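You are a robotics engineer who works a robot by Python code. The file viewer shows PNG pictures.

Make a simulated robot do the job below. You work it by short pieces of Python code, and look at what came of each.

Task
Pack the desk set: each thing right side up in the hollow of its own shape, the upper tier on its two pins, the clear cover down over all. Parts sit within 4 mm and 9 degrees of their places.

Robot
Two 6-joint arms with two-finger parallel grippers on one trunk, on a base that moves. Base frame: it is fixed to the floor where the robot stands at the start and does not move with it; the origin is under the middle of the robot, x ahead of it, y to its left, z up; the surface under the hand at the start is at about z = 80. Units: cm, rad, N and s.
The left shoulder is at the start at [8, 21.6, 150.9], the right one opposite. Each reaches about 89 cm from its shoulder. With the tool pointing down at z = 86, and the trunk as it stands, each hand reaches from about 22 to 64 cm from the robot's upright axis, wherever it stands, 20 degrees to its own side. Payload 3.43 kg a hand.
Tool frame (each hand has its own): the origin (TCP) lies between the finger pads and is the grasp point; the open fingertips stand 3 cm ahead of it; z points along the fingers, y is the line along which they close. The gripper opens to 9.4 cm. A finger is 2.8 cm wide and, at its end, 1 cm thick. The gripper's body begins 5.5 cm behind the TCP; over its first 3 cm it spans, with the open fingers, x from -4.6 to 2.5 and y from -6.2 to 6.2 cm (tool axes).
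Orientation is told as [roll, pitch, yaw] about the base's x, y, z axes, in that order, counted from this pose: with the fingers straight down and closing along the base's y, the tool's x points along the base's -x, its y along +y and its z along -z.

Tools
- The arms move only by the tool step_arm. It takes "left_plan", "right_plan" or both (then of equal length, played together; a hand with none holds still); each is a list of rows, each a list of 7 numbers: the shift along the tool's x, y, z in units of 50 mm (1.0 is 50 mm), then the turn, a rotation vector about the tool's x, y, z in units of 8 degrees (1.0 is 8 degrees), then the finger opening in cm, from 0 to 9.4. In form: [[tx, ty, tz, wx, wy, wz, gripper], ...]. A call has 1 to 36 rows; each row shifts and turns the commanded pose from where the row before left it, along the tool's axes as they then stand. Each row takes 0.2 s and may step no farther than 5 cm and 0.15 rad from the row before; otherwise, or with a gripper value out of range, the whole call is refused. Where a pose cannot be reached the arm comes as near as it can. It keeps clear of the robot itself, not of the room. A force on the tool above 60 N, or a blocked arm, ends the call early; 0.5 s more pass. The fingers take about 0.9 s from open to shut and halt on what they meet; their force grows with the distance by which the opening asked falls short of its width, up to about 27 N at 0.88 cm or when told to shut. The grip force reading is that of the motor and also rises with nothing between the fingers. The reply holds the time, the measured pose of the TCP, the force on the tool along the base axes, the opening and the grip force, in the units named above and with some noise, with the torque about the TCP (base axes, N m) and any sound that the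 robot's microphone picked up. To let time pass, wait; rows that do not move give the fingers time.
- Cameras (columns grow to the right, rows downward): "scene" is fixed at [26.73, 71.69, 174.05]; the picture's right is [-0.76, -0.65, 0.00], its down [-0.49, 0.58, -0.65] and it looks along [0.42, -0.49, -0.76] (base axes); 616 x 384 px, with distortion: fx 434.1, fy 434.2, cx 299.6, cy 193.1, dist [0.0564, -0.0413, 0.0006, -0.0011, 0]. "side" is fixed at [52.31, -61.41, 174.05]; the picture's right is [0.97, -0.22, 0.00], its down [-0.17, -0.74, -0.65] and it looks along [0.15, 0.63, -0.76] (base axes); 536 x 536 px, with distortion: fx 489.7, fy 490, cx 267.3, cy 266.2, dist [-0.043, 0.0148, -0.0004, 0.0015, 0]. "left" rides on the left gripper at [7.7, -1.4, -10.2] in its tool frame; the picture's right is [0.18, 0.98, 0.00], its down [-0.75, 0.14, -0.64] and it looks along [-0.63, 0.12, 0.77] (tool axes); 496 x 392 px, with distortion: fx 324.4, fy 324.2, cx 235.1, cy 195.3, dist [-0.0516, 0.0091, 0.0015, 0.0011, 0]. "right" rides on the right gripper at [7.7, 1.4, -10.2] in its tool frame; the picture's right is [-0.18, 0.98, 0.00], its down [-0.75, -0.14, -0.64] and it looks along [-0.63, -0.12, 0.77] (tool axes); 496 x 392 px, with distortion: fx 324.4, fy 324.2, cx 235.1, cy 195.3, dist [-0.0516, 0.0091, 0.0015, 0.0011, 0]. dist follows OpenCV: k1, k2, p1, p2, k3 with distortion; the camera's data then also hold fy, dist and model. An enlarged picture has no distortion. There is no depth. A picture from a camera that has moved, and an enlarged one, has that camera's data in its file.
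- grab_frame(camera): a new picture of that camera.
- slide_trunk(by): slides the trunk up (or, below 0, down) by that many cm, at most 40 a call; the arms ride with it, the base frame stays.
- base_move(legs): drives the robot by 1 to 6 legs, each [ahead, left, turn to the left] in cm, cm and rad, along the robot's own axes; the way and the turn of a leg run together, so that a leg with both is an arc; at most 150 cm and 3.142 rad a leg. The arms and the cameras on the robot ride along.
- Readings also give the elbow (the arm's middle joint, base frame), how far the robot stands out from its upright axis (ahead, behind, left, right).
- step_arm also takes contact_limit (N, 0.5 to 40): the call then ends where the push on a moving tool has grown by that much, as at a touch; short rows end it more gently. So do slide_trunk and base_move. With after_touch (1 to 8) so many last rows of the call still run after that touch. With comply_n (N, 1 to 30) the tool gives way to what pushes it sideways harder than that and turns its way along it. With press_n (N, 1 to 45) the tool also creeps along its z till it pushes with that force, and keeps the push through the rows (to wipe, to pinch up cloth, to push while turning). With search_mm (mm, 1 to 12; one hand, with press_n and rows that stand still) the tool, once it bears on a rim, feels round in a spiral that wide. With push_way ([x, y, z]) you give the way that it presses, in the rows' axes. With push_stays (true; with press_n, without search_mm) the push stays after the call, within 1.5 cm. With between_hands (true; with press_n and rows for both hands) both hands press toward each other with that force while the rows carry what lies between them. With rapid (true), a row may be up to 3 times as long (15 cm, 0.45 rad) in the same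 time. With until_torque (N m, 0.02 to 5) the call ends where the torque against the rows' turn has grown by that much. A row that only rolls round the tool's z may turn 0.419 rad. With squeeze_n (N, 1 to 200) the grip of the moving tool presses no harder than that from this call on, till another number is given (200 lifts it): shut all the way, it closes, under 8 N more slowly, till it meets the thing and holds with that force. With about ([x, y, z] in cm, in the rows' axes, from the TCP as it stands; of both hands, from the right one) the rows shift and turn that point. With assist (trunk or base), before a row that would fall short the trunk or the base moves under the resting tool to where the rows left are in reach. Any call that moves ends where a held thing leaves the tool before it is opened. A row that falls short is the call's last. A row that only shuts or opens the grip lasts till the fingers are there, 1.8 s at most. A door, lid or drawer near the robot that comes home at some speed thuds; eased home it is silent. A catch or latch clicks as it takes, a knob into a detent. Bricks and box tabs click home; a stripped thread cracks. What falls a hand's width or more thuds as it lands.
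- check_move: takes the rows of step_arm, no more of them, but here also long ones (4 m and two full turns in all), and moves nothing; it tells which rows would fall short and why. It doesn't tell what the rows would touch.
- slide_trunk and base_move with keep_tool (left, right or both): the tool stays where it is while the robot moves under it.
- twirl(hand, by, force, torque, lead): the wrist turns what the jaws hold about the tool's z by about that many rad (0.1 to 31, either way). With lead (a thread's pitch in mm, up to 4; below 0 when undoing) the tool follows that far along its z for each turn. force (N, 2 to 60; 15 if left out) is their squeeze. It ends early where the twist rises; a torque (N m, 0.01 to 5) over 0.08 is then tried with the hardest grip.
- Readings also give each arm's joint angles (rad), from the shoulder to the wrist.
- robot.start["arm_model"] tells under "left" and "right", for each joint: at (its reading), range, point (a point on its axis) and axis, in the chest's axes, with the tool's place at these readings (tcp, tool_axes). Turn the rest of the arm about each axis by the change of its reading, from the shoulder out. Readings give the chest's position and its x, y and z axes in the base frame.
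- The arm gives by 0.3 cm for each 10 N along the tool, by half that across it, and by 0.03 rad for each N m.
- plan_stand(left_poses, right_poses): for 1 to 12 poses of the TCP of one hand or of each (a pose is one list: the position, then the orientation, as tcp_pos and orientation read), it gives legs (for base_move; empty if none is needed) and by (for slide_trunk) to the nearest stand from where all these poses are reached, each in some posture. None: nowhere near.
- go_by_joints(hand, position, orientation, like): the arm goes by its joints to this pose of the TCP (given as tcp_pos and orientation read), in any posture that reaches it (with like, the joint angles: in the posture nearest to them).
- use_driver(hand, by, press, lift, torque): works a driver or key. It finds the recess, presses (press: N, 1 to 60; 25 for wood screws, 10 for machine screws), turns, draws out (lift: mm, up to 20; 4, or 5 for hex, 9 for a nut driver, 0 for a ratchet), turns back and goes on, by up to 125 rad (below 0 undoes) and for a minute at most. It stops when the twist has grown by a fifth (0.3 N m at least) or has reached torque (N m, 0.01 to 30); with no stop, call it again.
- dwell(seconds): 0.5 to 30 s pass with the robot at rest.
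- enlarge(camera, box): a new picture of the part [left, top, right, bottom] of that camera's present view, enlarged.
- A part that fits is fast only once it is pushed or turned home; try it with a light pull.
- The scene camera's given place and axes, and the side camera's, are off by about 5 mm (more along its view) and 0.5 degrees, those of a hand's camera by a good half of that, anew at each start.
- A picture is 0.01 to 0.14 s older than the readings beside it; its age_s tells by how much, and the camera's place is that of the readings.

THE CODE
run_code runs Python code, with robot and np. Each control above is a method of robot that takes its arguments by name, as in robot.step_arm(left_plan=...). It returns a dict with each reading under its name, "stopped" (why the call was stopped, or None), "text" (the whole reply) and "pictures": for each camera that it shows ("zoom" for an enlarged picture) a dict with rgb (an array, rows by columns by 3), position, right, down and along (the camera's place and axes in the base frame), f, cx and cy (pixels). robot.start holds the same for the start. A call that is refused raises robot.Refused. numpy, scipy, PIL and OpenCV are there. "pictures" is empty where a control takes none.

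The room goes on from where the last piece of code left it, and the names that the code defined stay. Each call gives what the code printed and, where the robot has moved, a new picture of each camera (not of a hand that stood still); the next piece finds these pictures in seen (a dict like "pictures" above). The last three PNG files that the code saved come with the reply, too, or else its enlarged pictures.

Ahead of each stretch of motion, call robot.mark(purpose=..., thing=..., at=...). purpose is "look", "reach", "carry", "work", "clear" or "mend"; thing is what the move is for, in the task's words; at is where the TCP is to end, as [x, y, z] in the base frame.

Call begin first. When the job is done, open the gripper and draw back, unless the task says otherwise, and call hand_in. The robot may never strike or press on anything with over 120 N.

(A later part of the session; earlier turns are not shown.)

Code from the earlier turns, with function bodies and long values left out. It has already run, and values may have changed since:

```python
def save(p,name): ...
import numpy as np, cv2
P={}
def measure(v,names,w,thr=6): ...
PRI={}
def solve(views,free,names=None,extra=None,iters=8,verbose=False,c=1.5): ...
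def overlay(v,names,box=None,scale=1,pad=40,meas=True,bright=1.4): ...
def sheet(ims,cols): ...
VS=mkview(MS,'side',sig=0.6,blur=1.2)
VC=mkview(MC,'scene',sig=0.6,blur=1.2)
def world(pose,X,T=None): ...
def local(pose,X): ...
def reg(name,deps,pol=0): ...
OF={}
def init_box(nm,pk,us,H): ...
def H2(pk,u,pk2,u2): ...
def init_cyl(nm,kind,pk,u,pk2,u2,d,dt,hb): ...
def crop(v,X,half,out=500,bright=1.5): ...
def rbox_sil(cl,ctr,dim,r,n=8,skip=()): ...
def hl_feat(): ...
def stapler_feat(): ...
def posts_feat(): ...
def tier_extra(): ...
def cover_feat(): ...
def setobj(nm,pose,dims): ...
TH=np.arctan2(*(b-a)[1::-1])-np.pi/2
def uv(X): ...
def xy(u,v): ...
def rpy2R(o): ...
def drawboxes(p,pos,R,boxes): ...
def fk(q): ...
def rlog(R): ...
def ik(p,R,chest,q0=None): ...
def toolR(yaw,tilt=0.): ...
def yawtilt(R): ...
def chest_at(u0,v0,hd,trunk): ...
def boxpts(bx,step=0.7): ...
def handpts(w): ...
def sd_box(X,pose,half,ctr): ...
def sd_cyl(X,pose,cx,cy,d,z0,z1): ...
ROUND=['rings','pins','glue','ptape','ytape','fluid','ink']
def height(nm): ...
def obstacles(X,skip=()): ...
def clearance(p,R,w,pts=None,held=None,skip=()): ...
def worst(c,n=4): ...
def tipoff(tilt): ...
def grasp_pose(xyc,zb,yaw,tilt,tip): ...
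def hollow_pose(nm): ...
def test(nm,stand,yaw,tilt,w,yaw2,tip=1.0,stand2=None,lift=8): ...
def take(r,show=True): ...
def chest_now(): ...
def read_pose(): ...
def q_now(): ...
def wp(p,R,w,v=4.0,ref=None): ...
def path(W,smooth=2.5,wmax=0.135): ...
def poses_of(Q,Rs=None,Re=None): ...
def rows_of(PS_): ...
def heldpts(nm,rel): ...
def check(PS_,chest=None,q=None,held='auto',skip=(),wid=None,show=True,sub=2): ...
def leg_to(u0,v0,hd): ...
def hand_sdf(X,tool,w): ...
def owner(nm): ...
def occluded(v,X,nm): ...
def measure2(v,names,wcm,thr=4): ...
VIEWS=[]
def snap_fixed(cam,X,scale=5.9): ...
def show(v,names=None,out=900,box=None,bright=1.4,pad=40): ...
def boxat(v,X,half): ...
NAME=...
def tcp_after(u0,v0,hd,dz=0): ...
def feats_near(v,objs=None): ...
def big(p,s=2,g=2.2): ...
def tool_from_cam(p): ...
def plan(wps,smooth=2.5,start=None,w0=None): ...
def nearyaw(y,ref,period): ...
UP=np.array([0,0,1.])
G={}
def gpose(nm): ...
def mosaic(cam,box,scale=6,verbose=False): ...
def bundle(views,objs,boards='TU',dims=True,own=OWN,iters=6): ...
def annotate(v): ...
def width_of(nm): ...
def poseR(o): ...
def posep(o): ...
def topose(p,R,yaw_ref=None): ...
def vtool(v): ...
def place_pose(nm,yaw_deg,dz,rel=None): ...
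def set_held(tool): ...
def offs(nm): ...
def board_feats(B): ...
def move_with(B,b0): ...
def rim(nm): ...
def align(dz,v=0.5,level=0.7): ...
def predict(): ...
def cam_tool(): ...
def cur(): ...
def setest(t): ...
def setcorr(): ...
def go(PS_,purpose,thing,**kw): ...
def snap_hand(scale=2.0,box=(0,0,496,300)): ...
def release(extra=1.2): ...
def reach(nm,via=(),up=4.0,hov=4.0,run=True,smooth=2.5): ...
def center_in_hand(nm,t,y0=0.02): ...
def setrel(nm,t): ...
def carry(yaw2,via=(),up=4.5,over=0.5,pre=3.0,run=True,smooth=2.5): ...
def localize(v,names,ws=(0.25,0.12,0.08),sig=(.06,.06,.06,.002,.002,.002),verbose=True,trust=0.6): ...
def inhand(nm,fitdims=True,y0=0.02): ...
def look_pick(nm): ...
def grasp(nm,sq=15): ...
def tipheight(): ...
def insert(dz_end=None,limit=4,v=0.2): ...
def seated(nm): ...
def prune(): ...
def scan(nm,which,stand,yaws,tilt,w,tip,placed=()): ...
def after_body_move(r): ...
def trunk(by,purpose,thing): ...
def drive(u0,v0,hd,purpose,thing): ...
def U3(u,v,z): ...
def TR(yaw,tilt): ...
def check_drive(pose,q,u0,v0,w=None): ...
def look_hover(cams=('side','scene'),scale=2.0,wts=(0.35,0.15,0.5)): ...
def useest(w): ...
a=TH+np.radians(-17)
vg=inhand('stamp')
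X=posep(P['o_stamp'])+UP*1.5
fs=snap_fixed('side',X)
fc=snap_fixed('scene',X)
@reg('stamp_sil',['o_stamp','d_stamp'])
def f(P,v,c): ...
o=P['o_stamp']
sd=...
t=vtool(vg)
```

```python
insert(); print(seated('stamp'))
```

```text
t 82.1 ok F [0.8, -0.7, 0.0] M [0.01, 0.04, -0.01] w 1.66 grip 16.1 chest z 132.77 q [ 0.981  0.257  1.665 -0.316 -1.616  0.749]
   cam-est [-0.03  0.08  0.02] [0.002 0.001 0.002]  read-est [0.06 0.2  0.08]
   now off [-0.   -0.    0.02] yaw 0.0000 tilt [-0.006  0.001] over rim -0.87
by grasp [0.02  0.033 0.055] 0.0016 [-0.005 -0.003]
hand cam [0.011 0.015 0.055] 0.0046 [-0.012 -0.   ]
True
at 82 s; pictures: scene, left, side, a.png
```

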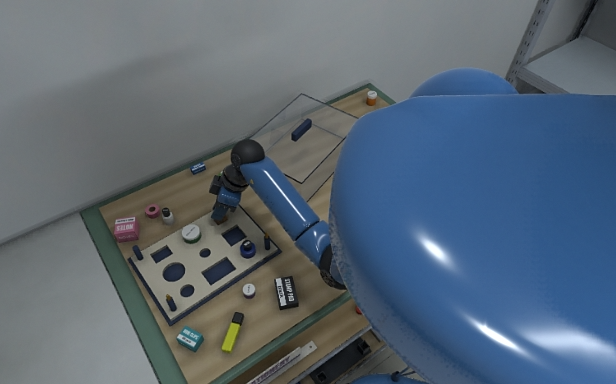

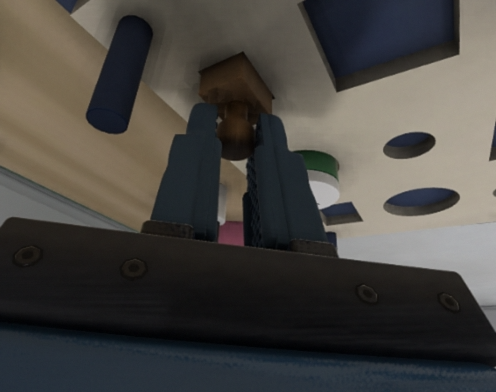

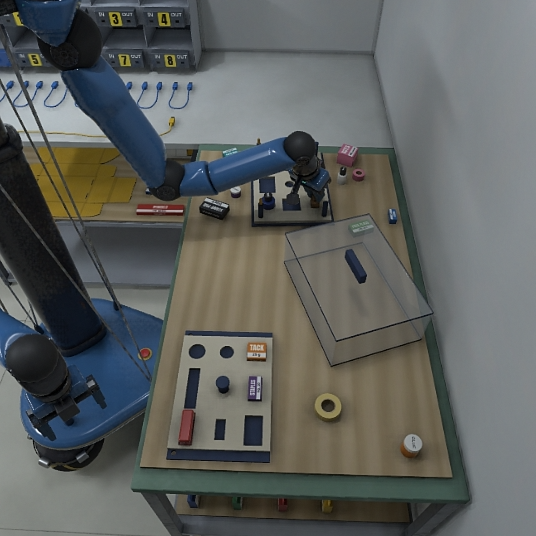

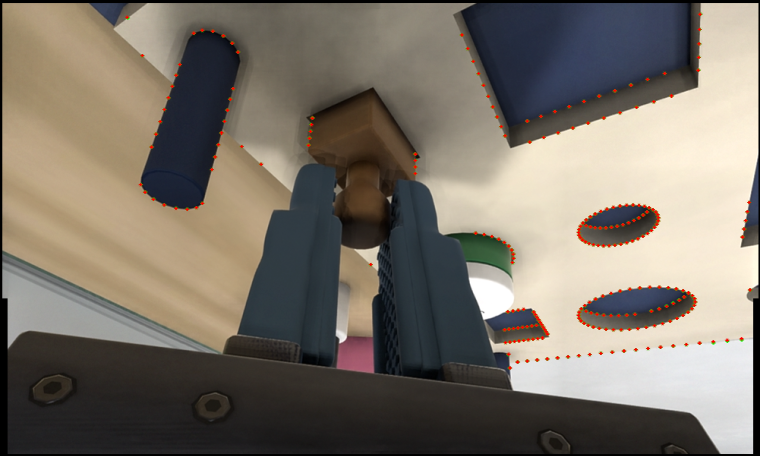

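```python
release(1.15)
G['notes']=dict(yaw=66,tilt=27,tip=1.7,w=6.5)
reach('notes',up=4.5,hov=4.2)
v=look_pick('notes')
```

```text
t 82.8 ok F [0.2, 0.9, -0.1] M [-0.01, -0.01, -0.02] w 2.78 grip 0.1 chest z 132.77 q [ 0.979  0.255  1.665 -0.316 -1.616  0.75 ]
   cam-est [-0.08 -0.11 -0.15] [-0.001  0.001 -0.002]  read-est [ 0.03  0.09 -0.04]
rows 11, ik err 0.00, joint margin 0.30 (j4,row 3), max dq/row 0.19 | fing:stamp 0.38@1, fing:post 0.92@1, fing:T 2.00@1, fing:notes 2.03@11, fing:fluid 2.53@7, fing:table 3.40@1, fing:pins 3.53@1
t 85.7 ok F [0.3, 0.3, 0.1] M [0.01, -0.03, 0.0] w 6.85 grip 0.0 chest z 132.77 q [ 1.286  0.812  0.801 -0.326 -1.278  0.78 ]
   cam-est [ 0.03  0.   -0.15] [-0.002  0.005 -0.001]  read-est [ 0.2   0.17 -0.22]
n 79 median |r| 0.47 frac>3 0.051 it 3
vis-est [-0.004  0.004 -0.154] [-0.001  0.008 -0.002] own [ 0.021 -0.007 -0.013 -0.    -0.    -0.003]
thing vs map [ 0.003  0.007 -0.001] pts 46
at 86 s; pictures: scene, left, side, b.png
```

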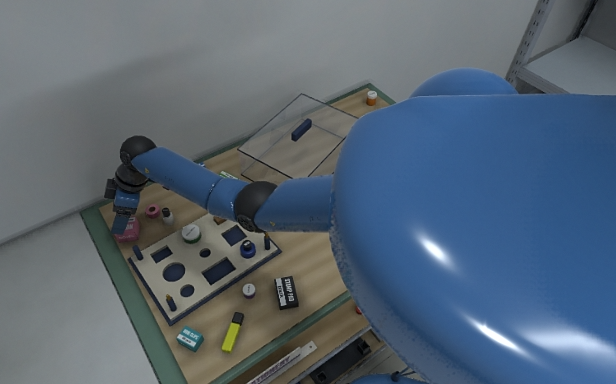

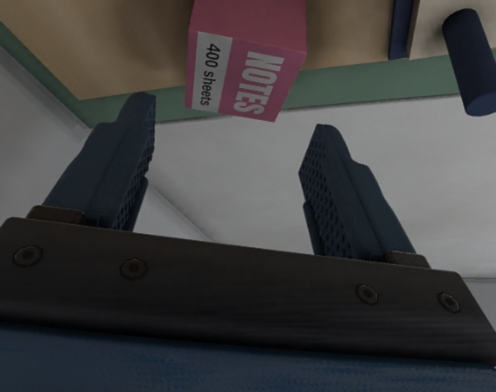

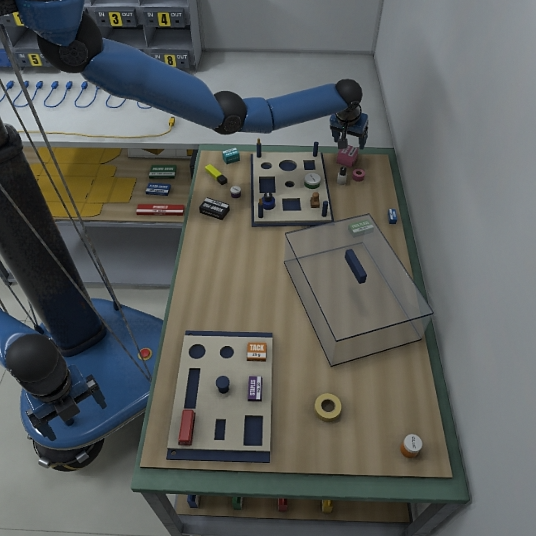

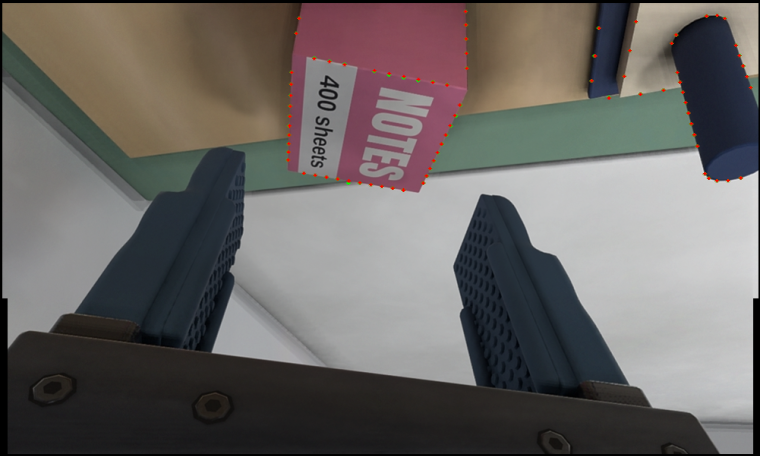

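```python
grasp('notes',sq=18); vg=inhand('notes')
PP=carry(3.6,up=7.8,pre=5.8,run=False)
```

```text
rows 5, ik err 0.00, joint margin 0.58 (j0,row 3), max dq/row 0.06 | fing:notes 0.86@3, fing:table 1.61@5, fing:ptape 3.23@5, fing:T 3.31@5, fing:post 3.69@5, body:fluid 4.26@5, body:post 4.53@5
t 88.1 ok F [-1.1, 0.4, 0.9] M [0.04, 0.02, 0.0] w 4.75 grip 15.7 chest z 132.77 q [ 1.286  0.836  0.628 -0.346 -1.126  0.838]
   cam-est [-0.01 -0.02  0.12] [-0.    -0.003 -0.003]  read-est [0.03 0.02 0.05]
   expected width 4.77
n 9 median |r| 0.18 frac>3 0.111 it 2
vis-est [ 0.047 -0.016  0.035] [-0.    -0.003 -0.002]
n 56 median |r| 0.36 frac>3 0.143 it 1
moved [ 0.016  0.01  -0.004] dims [4.774 4.788 3.969] was [4.781 4.774 3.976] sd [0.006 0.007 0.002]
rel [1.768 0.054 4.664] yaw rel -0.002
rows 19, ik err 0.00, joint margin 0.31 (j4,row 13), max dq/row 0.21 | held:table 0.17@1, held:T 0.50@19, fing:table 1.81@1, held:ink 2.13@17, fing:T 2.14@19, held:stamp 2.55@12, held:fluid 2.90@8
at 88 s; pictures: scene, left, side, a.png
```

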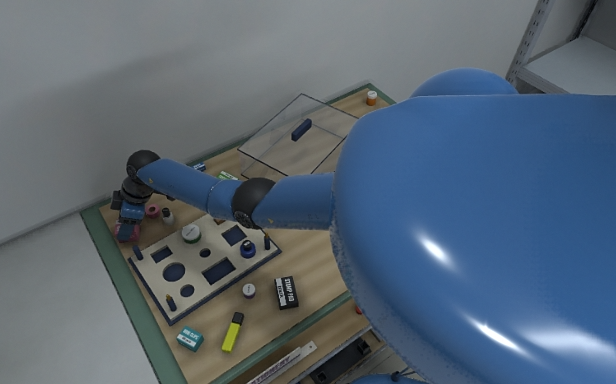

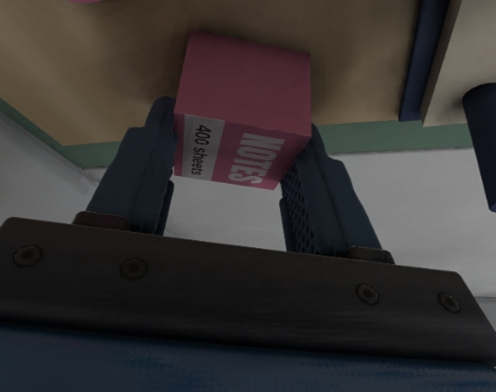

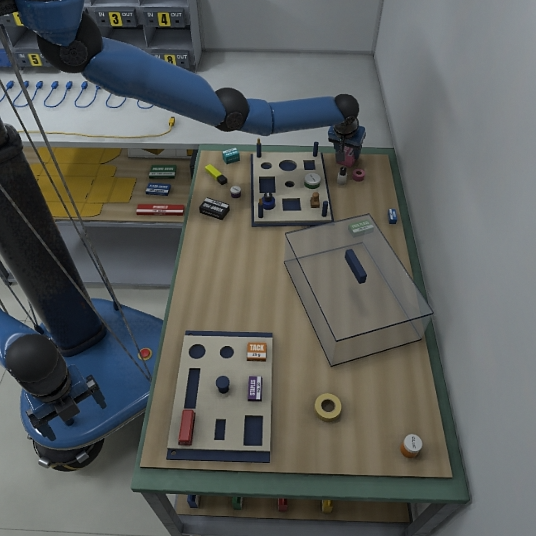

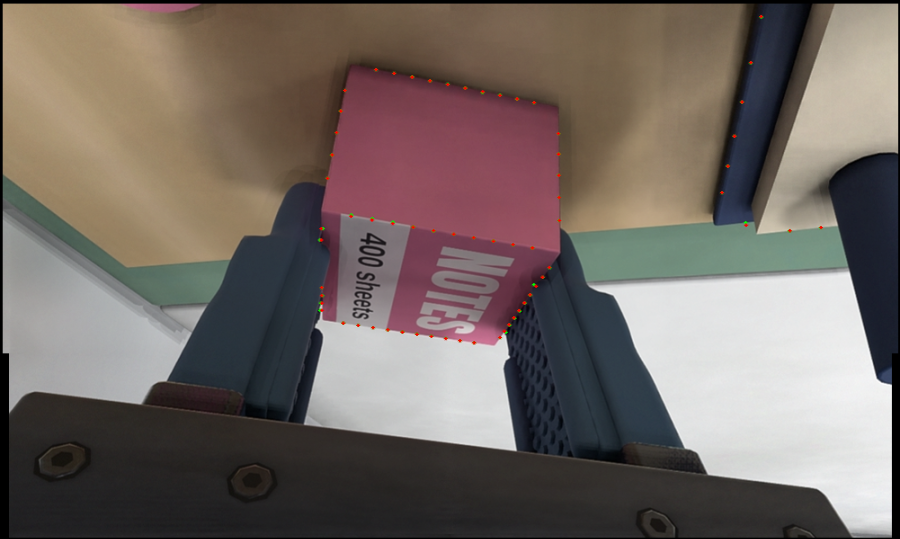

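```python
PP=carry(3.6,up=7.0,pre=5.4)
vs=look_hover()
```

```text
rows 18, ik err 0.00, joint margin 0.33 (j4,row 12), max dq/row 0.21 | held:table 0.18@1, held:T 0.50@18, fing:table 1.82@1, held:stamp 2.07@12, held:ink 2.13@16, fing:T 2.14@18, held:fluid 2.29@8
t 92.0 ok F [-1.3, -0.2, -0.3] M [0.01, 0.0, 0.01] w 4.75 grip 15.6 chest z 132.77 q [ 1.197  0.012  1.972  0.119 -1.527 -0.232]
   cam-est [-0.01 -0.09 -0.05] [-0.004  0.003  0.001]  read-est [0.22 0.1  0.12]
board moved [ 0.006 -0.004 -0.001] vis-est [-0.047 -0.036 -0.035] [-0.004  0.001  0.001] own [ 0.044 -0.023 -0.047  0.002 -0.    -0.   ] pts [185, 353, 138]
by grasp   [-0.039 -0.06   1.352] 0.0023946531618800337 [0.001 0.004]
hand cam   [-0.079 -0.07   1.369] 0.0007750612025090309 [0.    0.007]
all cams   [-0.069 -0.058  1.354] 0.0036029011155811475 [0.002 0.005] [57, 31, 18]
rel [1.786 0.054 4.651] yaw rel -0.0016
agree True used [-0.06  -0.061  1.356] 0.002755838344824957 [0.001 0.005]
at 92 s; pictures: scene, left, side, b.png, c.png
```

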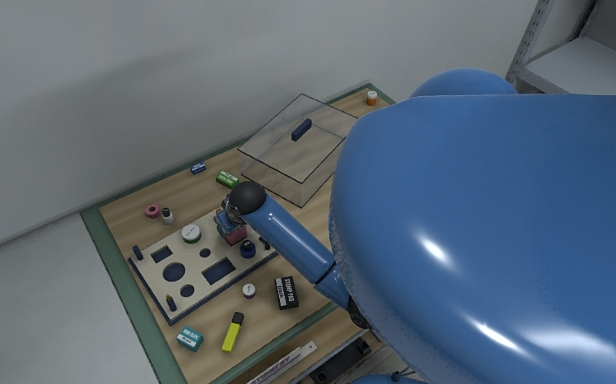

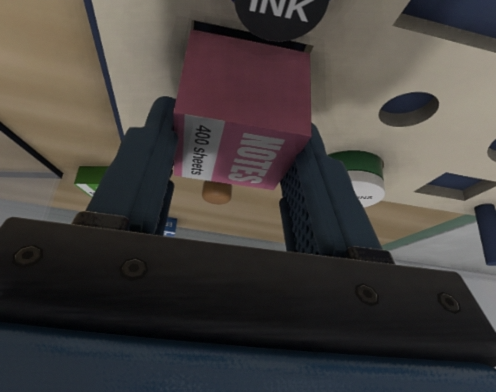

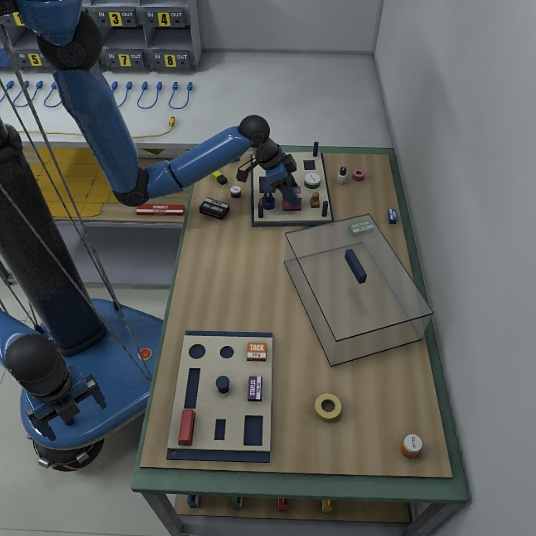

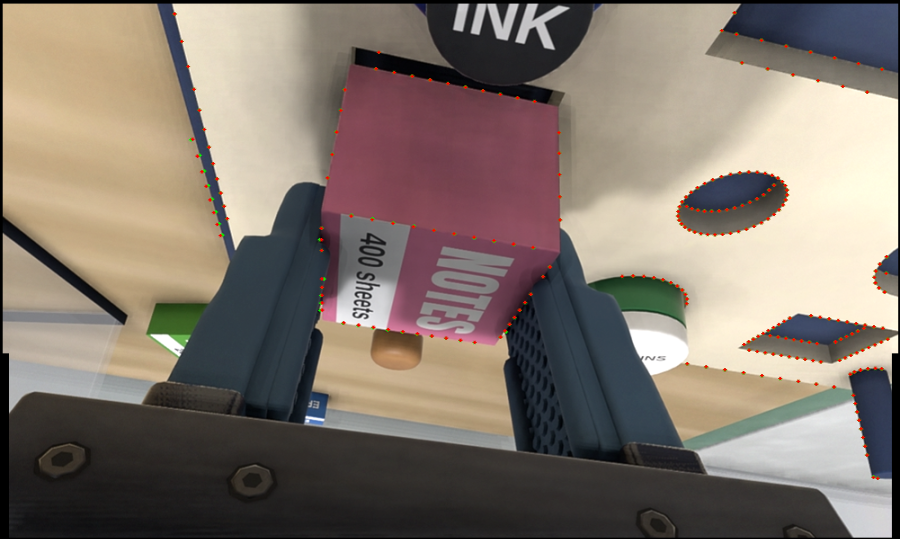

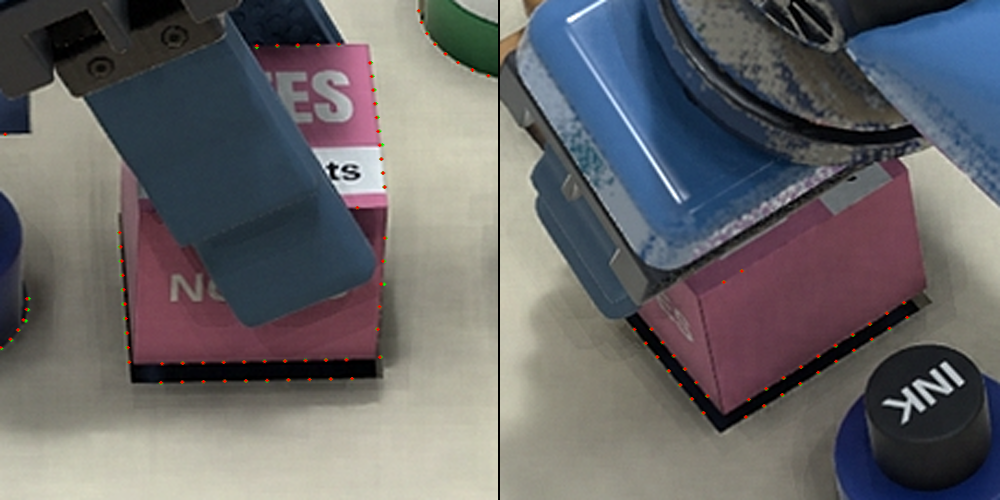

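```python
r=insert(); ok=seated('notes'); print(ok)
assert ok and not r['stopped']
release()
G['fluid']=dict(yaw=18,tilt=12,tip=1.4,w=4.3)
reach('fluid',up=5.8,hov=5.0)
v=look_pick('fluid')
```

```text
t 93.9 ok F [-0.7, -0.3, 0.2] M [-0.01, 0.02, -0.01] w 4.75 grip 15.8 chest z 132.77 q [ 1.196  0.     1.943  0.113 -1.48  -0.237]
   cam-est [-0.08  0.04 -0.06] [ 0.004 -0.003  0.003]  read-est [ 0.11  0.1  -0.01]
   now off [ 0.   -0.    0.02] yaw 0.0000 tilt [0.001 0.002] over rim -0.87
by grasp [0.006 0.019 0.043] 0.0031 [-0.003 -0.002]
hand cam [-0.016  0.     0.063] -0.0011 [-0.006  0.001]
True
t 94.9 ok F [0.4, -0.5, 0.7] M [-0.03, 0.04, -0.02] w 5.95 grip 0.2 chest z 132.77 q [ 1.196  0.     1.941  0.113 -1.478 -0.237]
   cam-est [-0.05  0.04 -0.1 ] [ 0.     0.001 -0.   ]  read-est [ 0.13  0.1  -0.05]
rows 10, ik err 0.00, joint margin 0.29 (j4,row 6), max dq/row 0.22 | fing:notes 0.52@1, fing:T 0.97@1, fing:fluid 2.05@10, fing:table 2.37@1, fing:stamp 2.70@6, body:post 2.90@1, fing:ink 3.68@1
t 97.5 ok F [-0.3, -0.8, -0.4] M [0.0, 0.0, -0.01] w 4.73 grip 0.1 chest z 132.77 q [ 1.264  0.668  1.141  0.017 -1.6   -0.075]
   cam-est [ 0.08 -0.11 -0.05] [-0.002 -0.    -0.002]  read-est [0.06 0.04 0.11]
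n 204 median |r| 0.4 frac>3 0.069 it 3
vis-est [ 0.018 -0.072  0.022] [-0.001  0.002 -0.002] own [ 0.034  0.046 -0.088 -0.001 -0.001 -0.001]
thing vs map [-0.006 -0.002  0.   ] pts 55
at 98 s; pictures: scene, left, side, a.png, b.png
```

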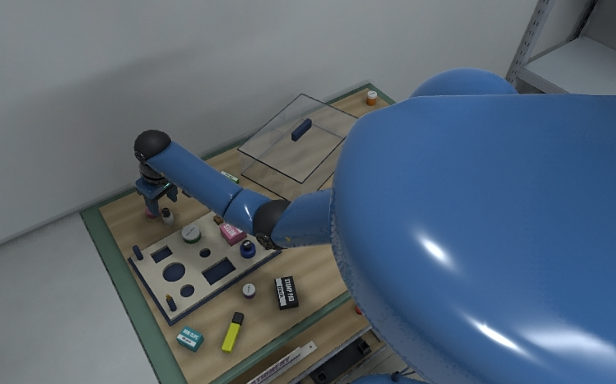

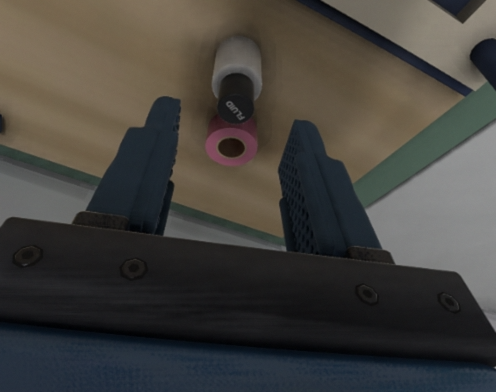

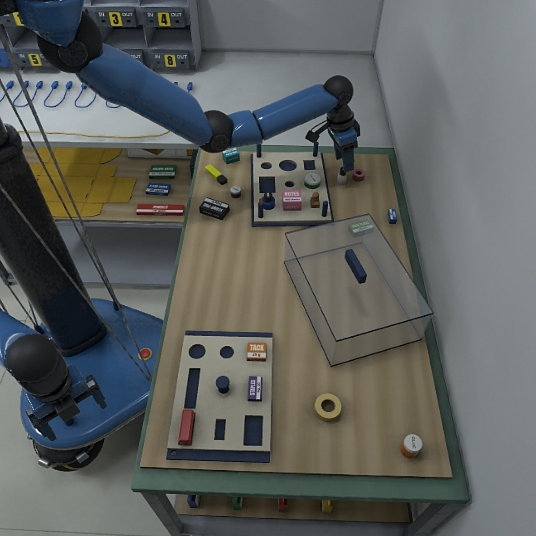

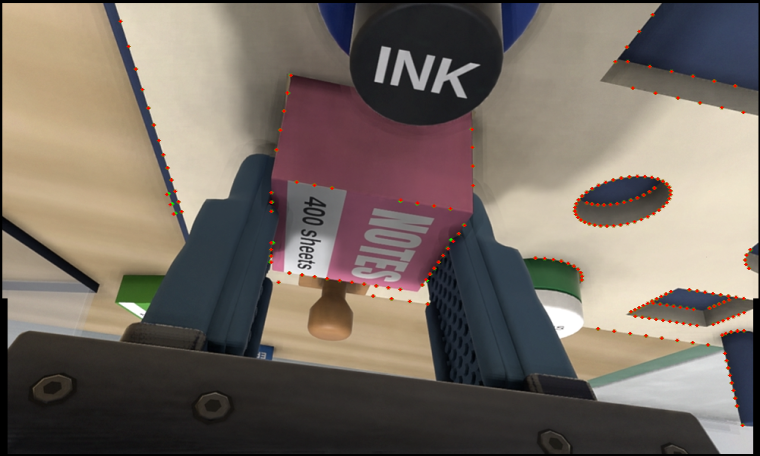

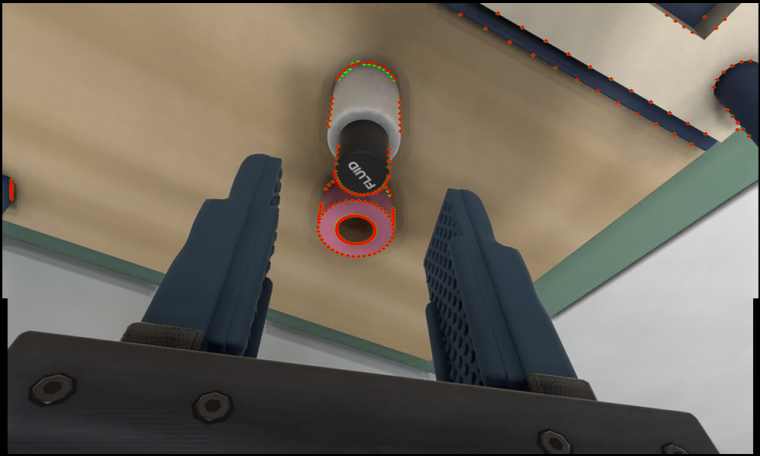

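```python
def torus_sil(pose,c,R_,z,r,sgn,n=40):
    a=np.arange(n)*2*np.pi/n; e=np.stack([np.cos(a),np.sin(a),0*a],1); C0=e*(R_-r)+np.array([0,0,z-sgn*r]); d=local(pose,c)-C0
    de=(d*e).sum(1); dz=d[:,2]; N=np.hypot(de,dz); ne=dz/N; nz=-de/N
    X=C0+r*(e*ne[:,None]+UP*nz[:,None]); T=np.stack([-np.sin(a),np.cos(a),0*a],1)
    return (*world(pose,X,T),(nz*sgn>0.12)&(ne>0))
def round_feat(nm):
    o,d,k='o_'+nm,'d_'+nm,'r_'+nm; P[k]=np.array([0.15,0.12]); PRI[k]=(P[k].copy(),np.array([.1,.1]))
    @reg(nm+'_bot',[o,d,k])
    def f(P,v,c): return torus_sil(P[o],c,P[d][0]/2,0,P[k][0],-1)
    @reg(nm+'_top',[o,d,k])
    def f(P,v,c): return torus_sil(P[o],c,P[d][2]/2,P[d][1],P[k][1],1)
def refit(nm,views,dpri,pose=True):
    PRI['d_'+nm]=(P['d_'+nm].copy(),np.array(dpri)); fr={'d_'+nm:None,'o_'+nm:[0,1] if nm in ROUND else [0,1,2]}
    if 'r_'+nm in P: fr['r_'+nm]=None
    for w in (0.12,0.08):
        for u in views:
            if u is VS or u is VC: measure(u,OF[nm],3,thr=4)
            else: measure2(u,OF[nm],w)
        sd=solve(views,fr,names=OF[nm],verbose=w<0.1)
    print(nm,P['o_'+nm][:3],P['d_'+nm],P.get('r_'+nm))
o_old={n:P['o_'+n].copy() for n in ('fluid','glue','rings')}
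for nm in ('fluid','glue','rings'):
    round_feat(nm); vws=[u for u in VIEWS if sum(len(u['meas'][f][0]) for f in OF[nm] if f in u['meas'])>15]
    refit(nm,[VS,VC]+vws,[.1,.1,.1,.1]); print('  views',len(vws),'shift',(P['o_'+nm]-o_old[nm])[:2])
save(sheet([overlay(u,OF[n],scale=-330,pad=12,bright=1.6) for n in ('fluid','glue','rings') for u in (VS,VC)]+[overlay(v,OF['fluid'],scale=-330,pad=12,bright=1.8)],4),'a.png')
```

```text
n 167 median |r| 0.25 frac>3 0.072 it 5
fluid [97.847 40.864  0.   ] [2.6   5.018 1.773 3.274] [0.224 0.113]
  views 1 shift [0.    0.001]
n 289 median |r| 0.33 frac>3 0.045 it 7
glue [ 85.724 -35.978   0.   ] [3.178 3.977 3.188 2.953] [0.082 0.105]
  views 4 shift [0.001 0.001]
n 255 median |r| 0.22 frac>3 0.016 it 3
rings [66.876 42.11   0.   ] [2.847 2.179 2.841 1.633] [0.056 0.049]
  views 2 shift [-0.003  0.001]
at 98 s; pictures: a.png
```

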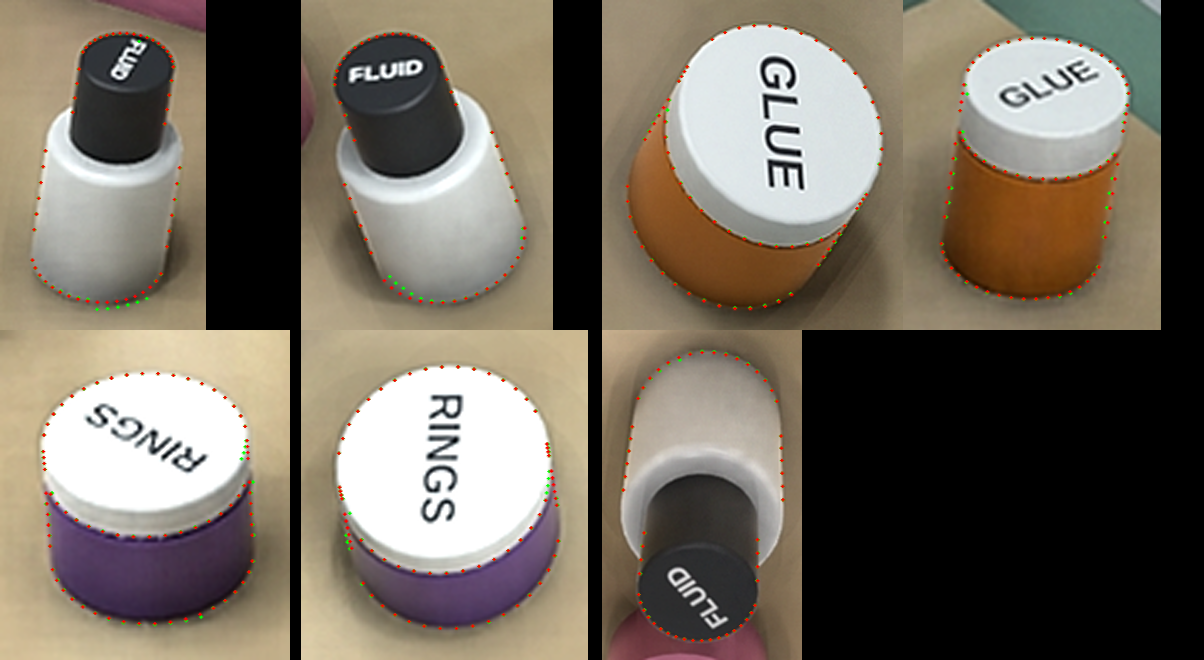

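```python
grasp('fluid'); vg=inhand('fluid',fitdims=False,y0=0.04)
PP=carry(14,up=5.6,pre=4.0)
vs=look_hover()
```

```text
rows 6, ik err 0.00, joint margin 0.40 (j4,row 1), max dq/row 0.04 | fing:fluid 0.82@4, fing:table 1.35@6, fing:T 2.37@6, fing:ptape 2.55@6, body:fluid 5.00@6, fing:pins 5.20@6, body:pins 6.54@6
t 100.7 ok F [-0.2, -0.1, 0.0] M [-0.03, -0.01, 0.02] w 2.48 grip 13.0 chest z 132.77 q [ 1.267  0.66   0.998  0.019 -1.449 -0.08 ]
   cam-est [-0.01 -0.05 -0.06] [-0.002 -0.001 -0.002]  read-est [0.05 0.09 0.01]
   expected width 2.6
n 94 median |r| 0.44 frac>3 0.043 it 4
vis-est [-0.009  0.054 -0.003] [-0.001 -0.001 -0.001]
n 55 median |r| 0.62 frac>3 0.109 it 1
moved [0.025 0.121 0.   ] dims [2.6   5.018 1.773 3.274] was [2.6   5.018 1.773 3.274] sd [0.004 0.003]
rel [0.433 0.068 4.587] yaw rel -0.0566
rows 12, ik err 0.00, joint margin 0.14 (j4,row 8), max dq/row 0.19 | held:table 0.17@1, held:T 0.50@12, fing:table 1.52@1, fing:T 1.85@12, held:pins 2.23@5, fing:ptape 2.32@1, held:ptape 2.47@1
t 103.5 ok F [-0.4, -0.1, -1.3] M [-0.03, -0.01, 0.0] w 2.48 grip 13.5 chest z 132.77 q [ 1.34   0.22   1.761  0.049 -1.775 -0.209]
   cam-est [-0.06 -0.11  0.09] [-0.003 -0.001 -0.003]  read-est [0.08 0.05 0.06]
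board moved [-0.002 -0.004  0.   ] vis-est [-0.026 -0.082  0.063] [-0.002 -0.    -0.002] own [-0.     0.009  0.044 -0.    -0.002  0.   ] pts [178, 541, 165]
by grasp   [-0.007 -0.09   1.451] 0 [-0.     0.002]
hand cam   [-0.062 -0.11   1.512] 0 [0.005 0.001]
all cams   [-0.03  -0.097  1.452] 0 [0.015 0.005] [41, 16, 20]
rel [0.451 0.065 4.573] yaw rel -0.0566
agree False used [-0.027 -0.096  1.461] 0 [0.008 0.003]
at 104 s; pictures: scene, left, side, a.png, b.png, c.png
```

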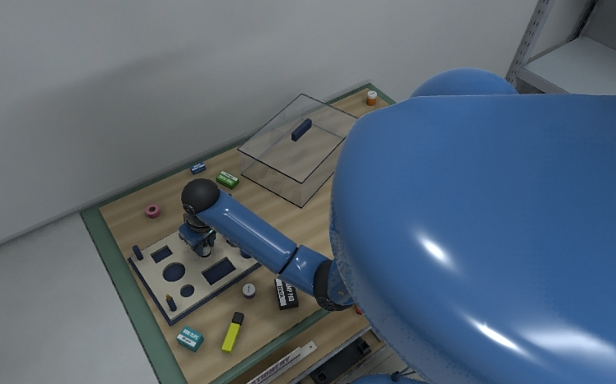

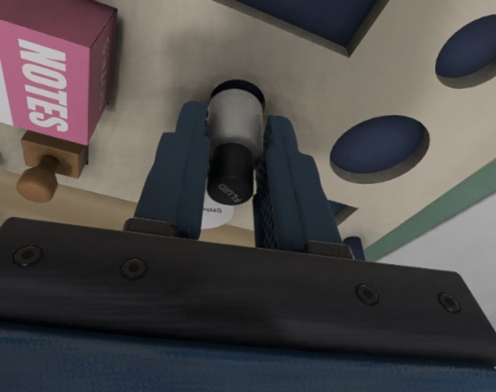

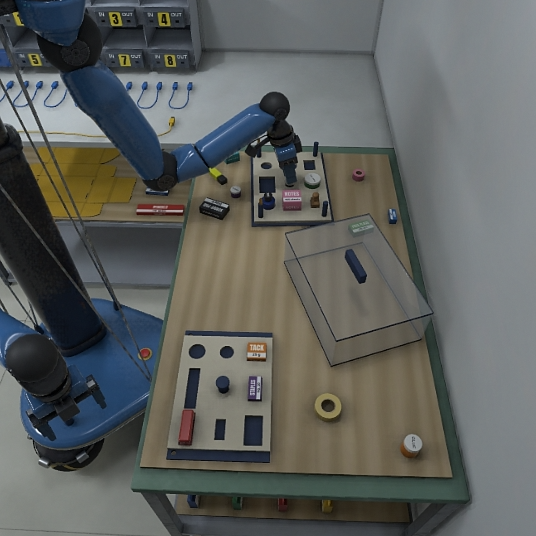

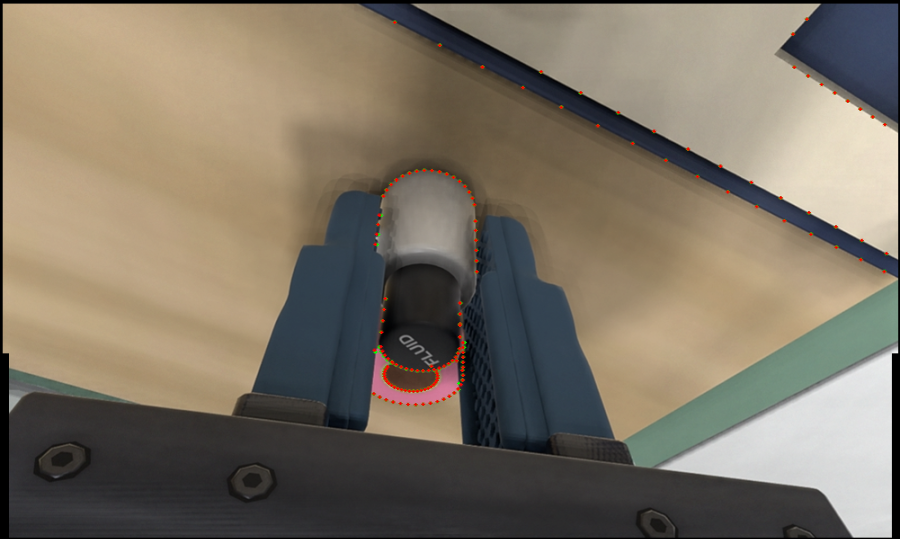

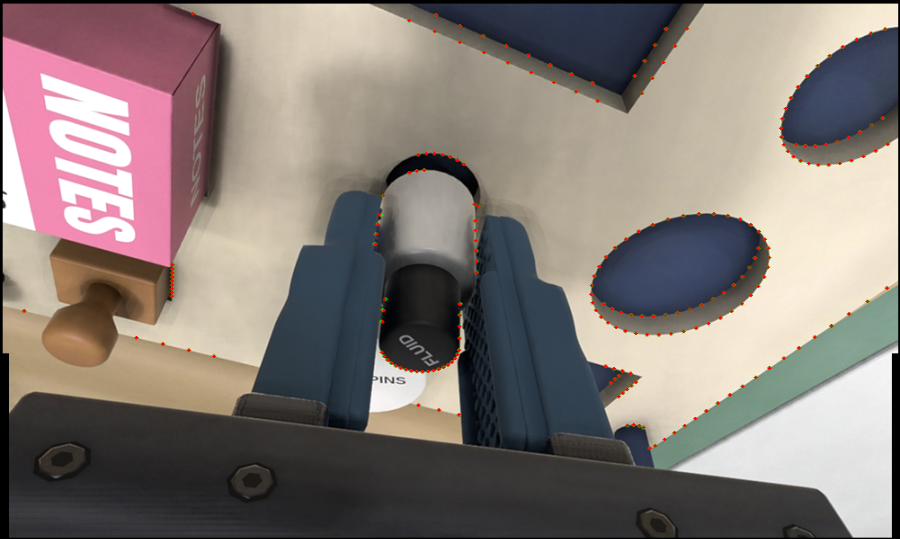

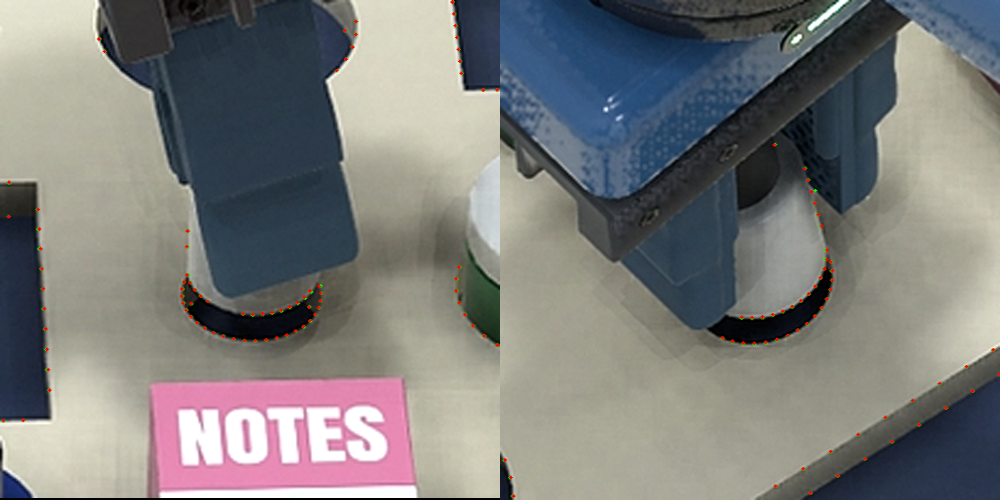

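```python
r=insert(); ok=seated('fluid'); print(ok)
assert ok and not r['stopped']
release()
a=TH+np.radians(15)
G['ptape']=dict(yaw=15,tilt=21,tip=0.85,w=5.2,off=0.12*np.array([np.cos(a),np.sin(a)]))
reach('ptape',up=5.5,hov=4.0)
v=look_pick('ptape')
```

```text
t 105.5 ok F [0.5, 0.6, -0.9] M [0.0, -0.01, -0.03] w 2.48 grip 13.6 chest z 132.77 q [ 1.344  0.209  1.726  0.049 -1.731 -0.215]
   cam-est [ 0.06  0.12 -0.03] [-0.001  0.006 -0.001]  read-est [0.21 0.12 0.05]
   now off [-0.    0.    0.02] yaw 0.0000 tilt [0.004 0.002] over rim -0.87
by grasp [-0.049  0.031 -0.035] 0 [0.009 0.003]
hand cam [-0.097  0.011 -0.001] 0 [0.013 0.005]
True
t 106.5 ok F [-0.3, -0.2, -0.5] M [0.01, 0.01, 0.01] w 3.68 grip 0.1 chest z 132.77 q [ 1.34   0.204  1.731  0.044 -1.724 -0.213]
   cam-est [ 0.06  0.01 -0.  ] [ 0.005 -0.006 -0.   ]  read-est [0.22 0.03 0.11]
rows 11, ik err 0.00, joint margin 0.16 (j4,row 4), max dq/row 0.20 | fing:fluid 0.48@1, fing:T 0.57@1, fing:table 1.97@1, fing:notes 2.45@1, fing:pins 2.73@2, fing:ptape 2.95@11, body:fluid 5.11@1
t 109.1 ok F [-0.6, 0.2, 0.0] M [-0.02, 0.02, 0.01] w 5.19 grip 0.1 chest z 132.77 q [ 1.278  0.764  0.888  0.045 -1.288 -0.141]
   cam-est [ 0.17  0.07 -0.02] [ 0.004 -0.002  0.006]  read-est [0.27 0.25 0.18]
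n 105 median |r| 0.26 frac>3 0.038 it 2
vis-est [0.104 0.069 0.022] [ 0.004 -0.002  0.005] own [ 0.016  0.015 -0.081 -0.001  0.001 -0.   ]
thing vs map [-0.  0.  0.] pts 103
at 109 s; pictures: scene, left, side, a.png, b.png
```

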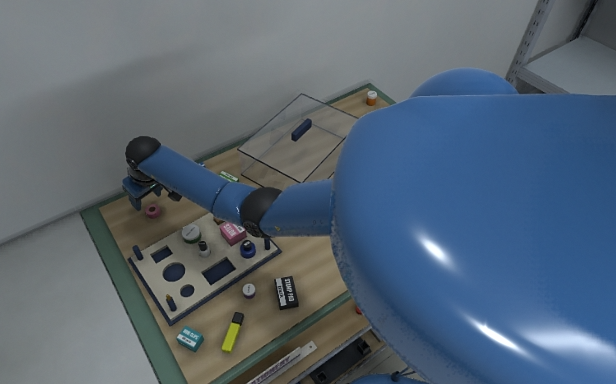

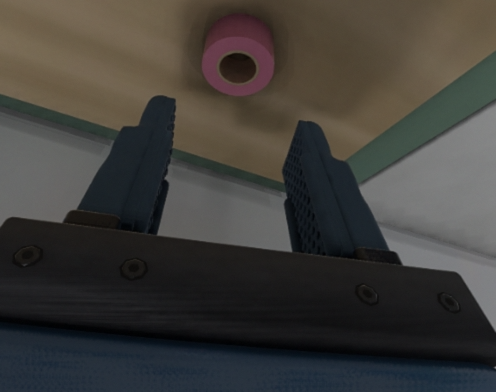

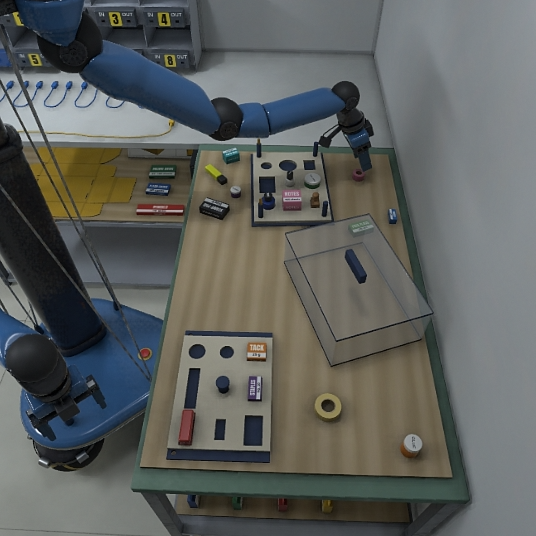

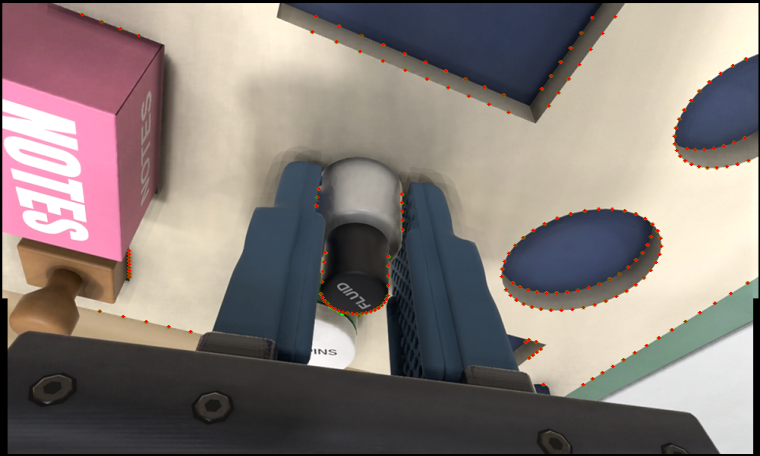

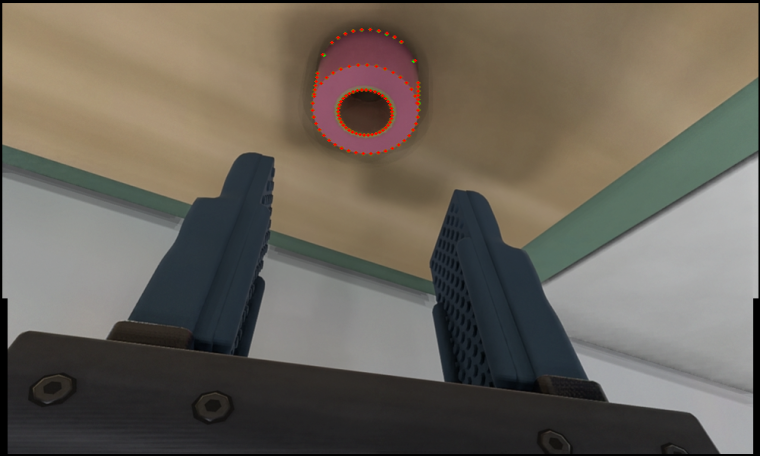

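```python
grasp('ptape'); vg=inhand('ptape',y0=0.05)
PP=carry(-45,up=5.0,via=[(U3(78,58,93.8),TR(10,28)),(U3(60,39,93.8),TR(-15,30))],pre=3.5,run=False,smooth=3.5)
```

```text
rows 5, ik err 0.00, joint margin 0.59 (j0,row 3), max dq/row 0.06 | fing:table 0.78@5, fing:ptape 0.84@4, body:pins 5.23@5, body:stamp 6.50@5, body:ptape 7.00@5, body:fluid 7.27@5, body:T 7.32@5
t 111.7 ok F [0.3, -0.6, 1.4] M [0.02, 0.02, -0.03] w 3.39 grip 12.9 chest z 132.77 q [ 1.278  0.785  0.728  0.054 -1.154 -0.159]
   cam-est [ 0.13 -0.05  0.04] [ 0.001  0.003 -0.005]  read-est [0.09 0.18 0.12]
   expected width 3.49
n 1 median |r| 0.0 frac>3 0.0 it 0
vis-est [ 0.017 -0.043 -0.013] [ 0.001  0.003 -0.004]
n 104 median |r| 0.26 frac>3 0.019 it 3
moved [-0.023  0.     0.   ] dims [3.461 1.762 1.785 1.779] was [3.488 1.796 1.788 1.779] sd [0.007 0.003]
rel [1.082 0.041 3.939] yaw rel -0.0005
rows 27, ik err 0.00, joint margin 0.14 (j2,row 15), max dq/row 0.23 | held:table 0.11@1, held:U 0.50@27, fing:table 0.87@1, fing:U 1.26@27, held:stamp 3.45@8, fing:post 3.51@13, held:post 3.52@12
at 112 s; pictures: scene, left, side, a.png
```

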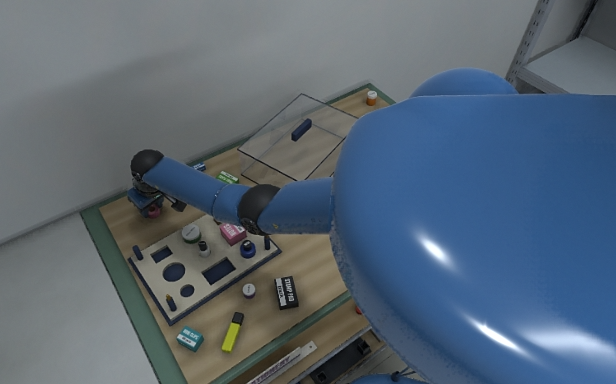

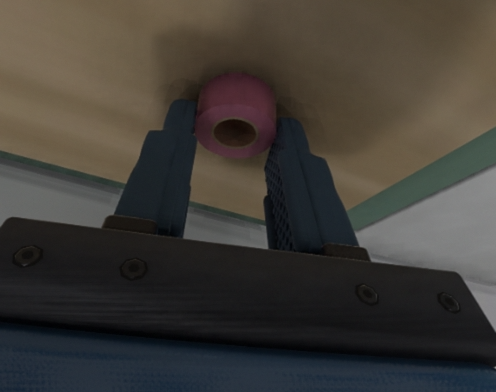

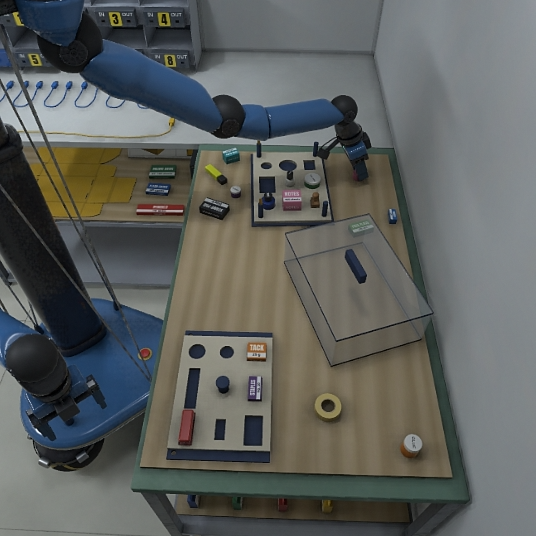

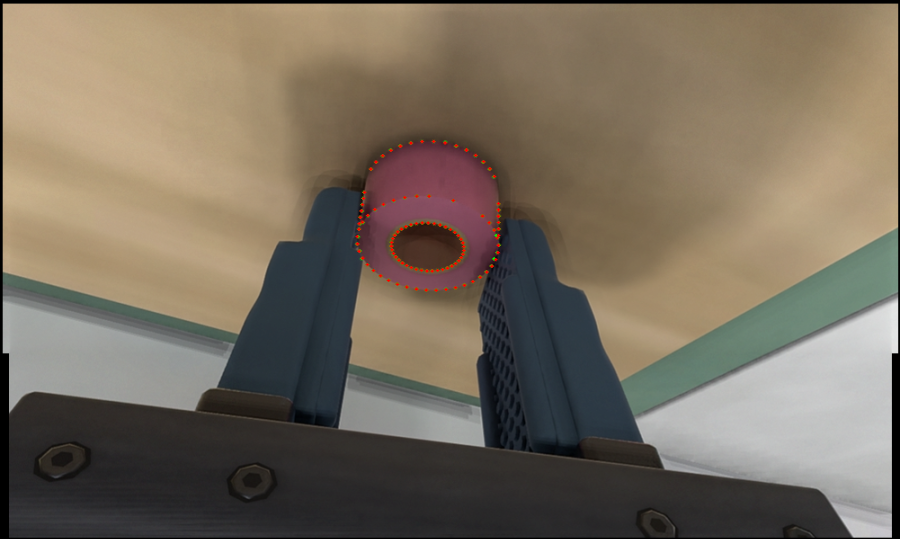

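```python
PP=carry(-45,up=4.8,via=[(U3(78,58,93.0),TR(10,25)),(U3(61,39,93.0),TR(-15,25))],pre=3.5,run=False,smooth=3.5)
txt=robot.check_move(left_plan=rows_of(PP))['text']; print(txt); assert 'every row is in reach' in txt
go(PP,'carry',NAME['ptape'])
vs=look_hover(cams=('side',))
```

```text
rows 26, ik err 0.00, joint margin 0.20 (j2,row 15), max dq/row 0.23 | held:table 0.12@1, held:U 0.50@26, fing:table 0.88@1, fing:U 1.26@26, held:stamp 2.70@8, fing:stamp 3.35@8, fing:post 3.40@12
every row is in reach
t 117.1 ok F [-0.6, -0.8, 0.5] M [-0.02, 0.0, 0.02] w 3.39 grip 13.0 chest z 132.77 q [-0.173 -0.007  1.984 -0.099 -1.621  0.243]
   cam-est [ 0.12 -0.06 -0.16] [-0.001 -0.004  0.003]  read-est [ 0.18 -0.04 -0.09]
board moved [ 0.003 -0.011  0.   ] vis-est [ 0.077 -0.11  -0.19 ] [-0.005 -0.005  0.004] own [-0.055 -0.065  0.019  0.004  0.     0.002] pts [196, 165]
by grasp   [ 0.126 -0.088  1.103] 0 [-0.006  0.004]
hand cam   [ 0.098 -0.073  1.122] 0 [0.002 0.001]
all cams   [ 0.189 -0.125  1.026] 0 [-0.003 -0.001] [102, 75]
rel [1.067 0.049 3.983] yaw rel -0.0005
agree False used [ 0.153 -0.104  1.068] 0 [-0.003  0.001]
at 117 s; pictures: scene, left, side, b.png, c.png
```

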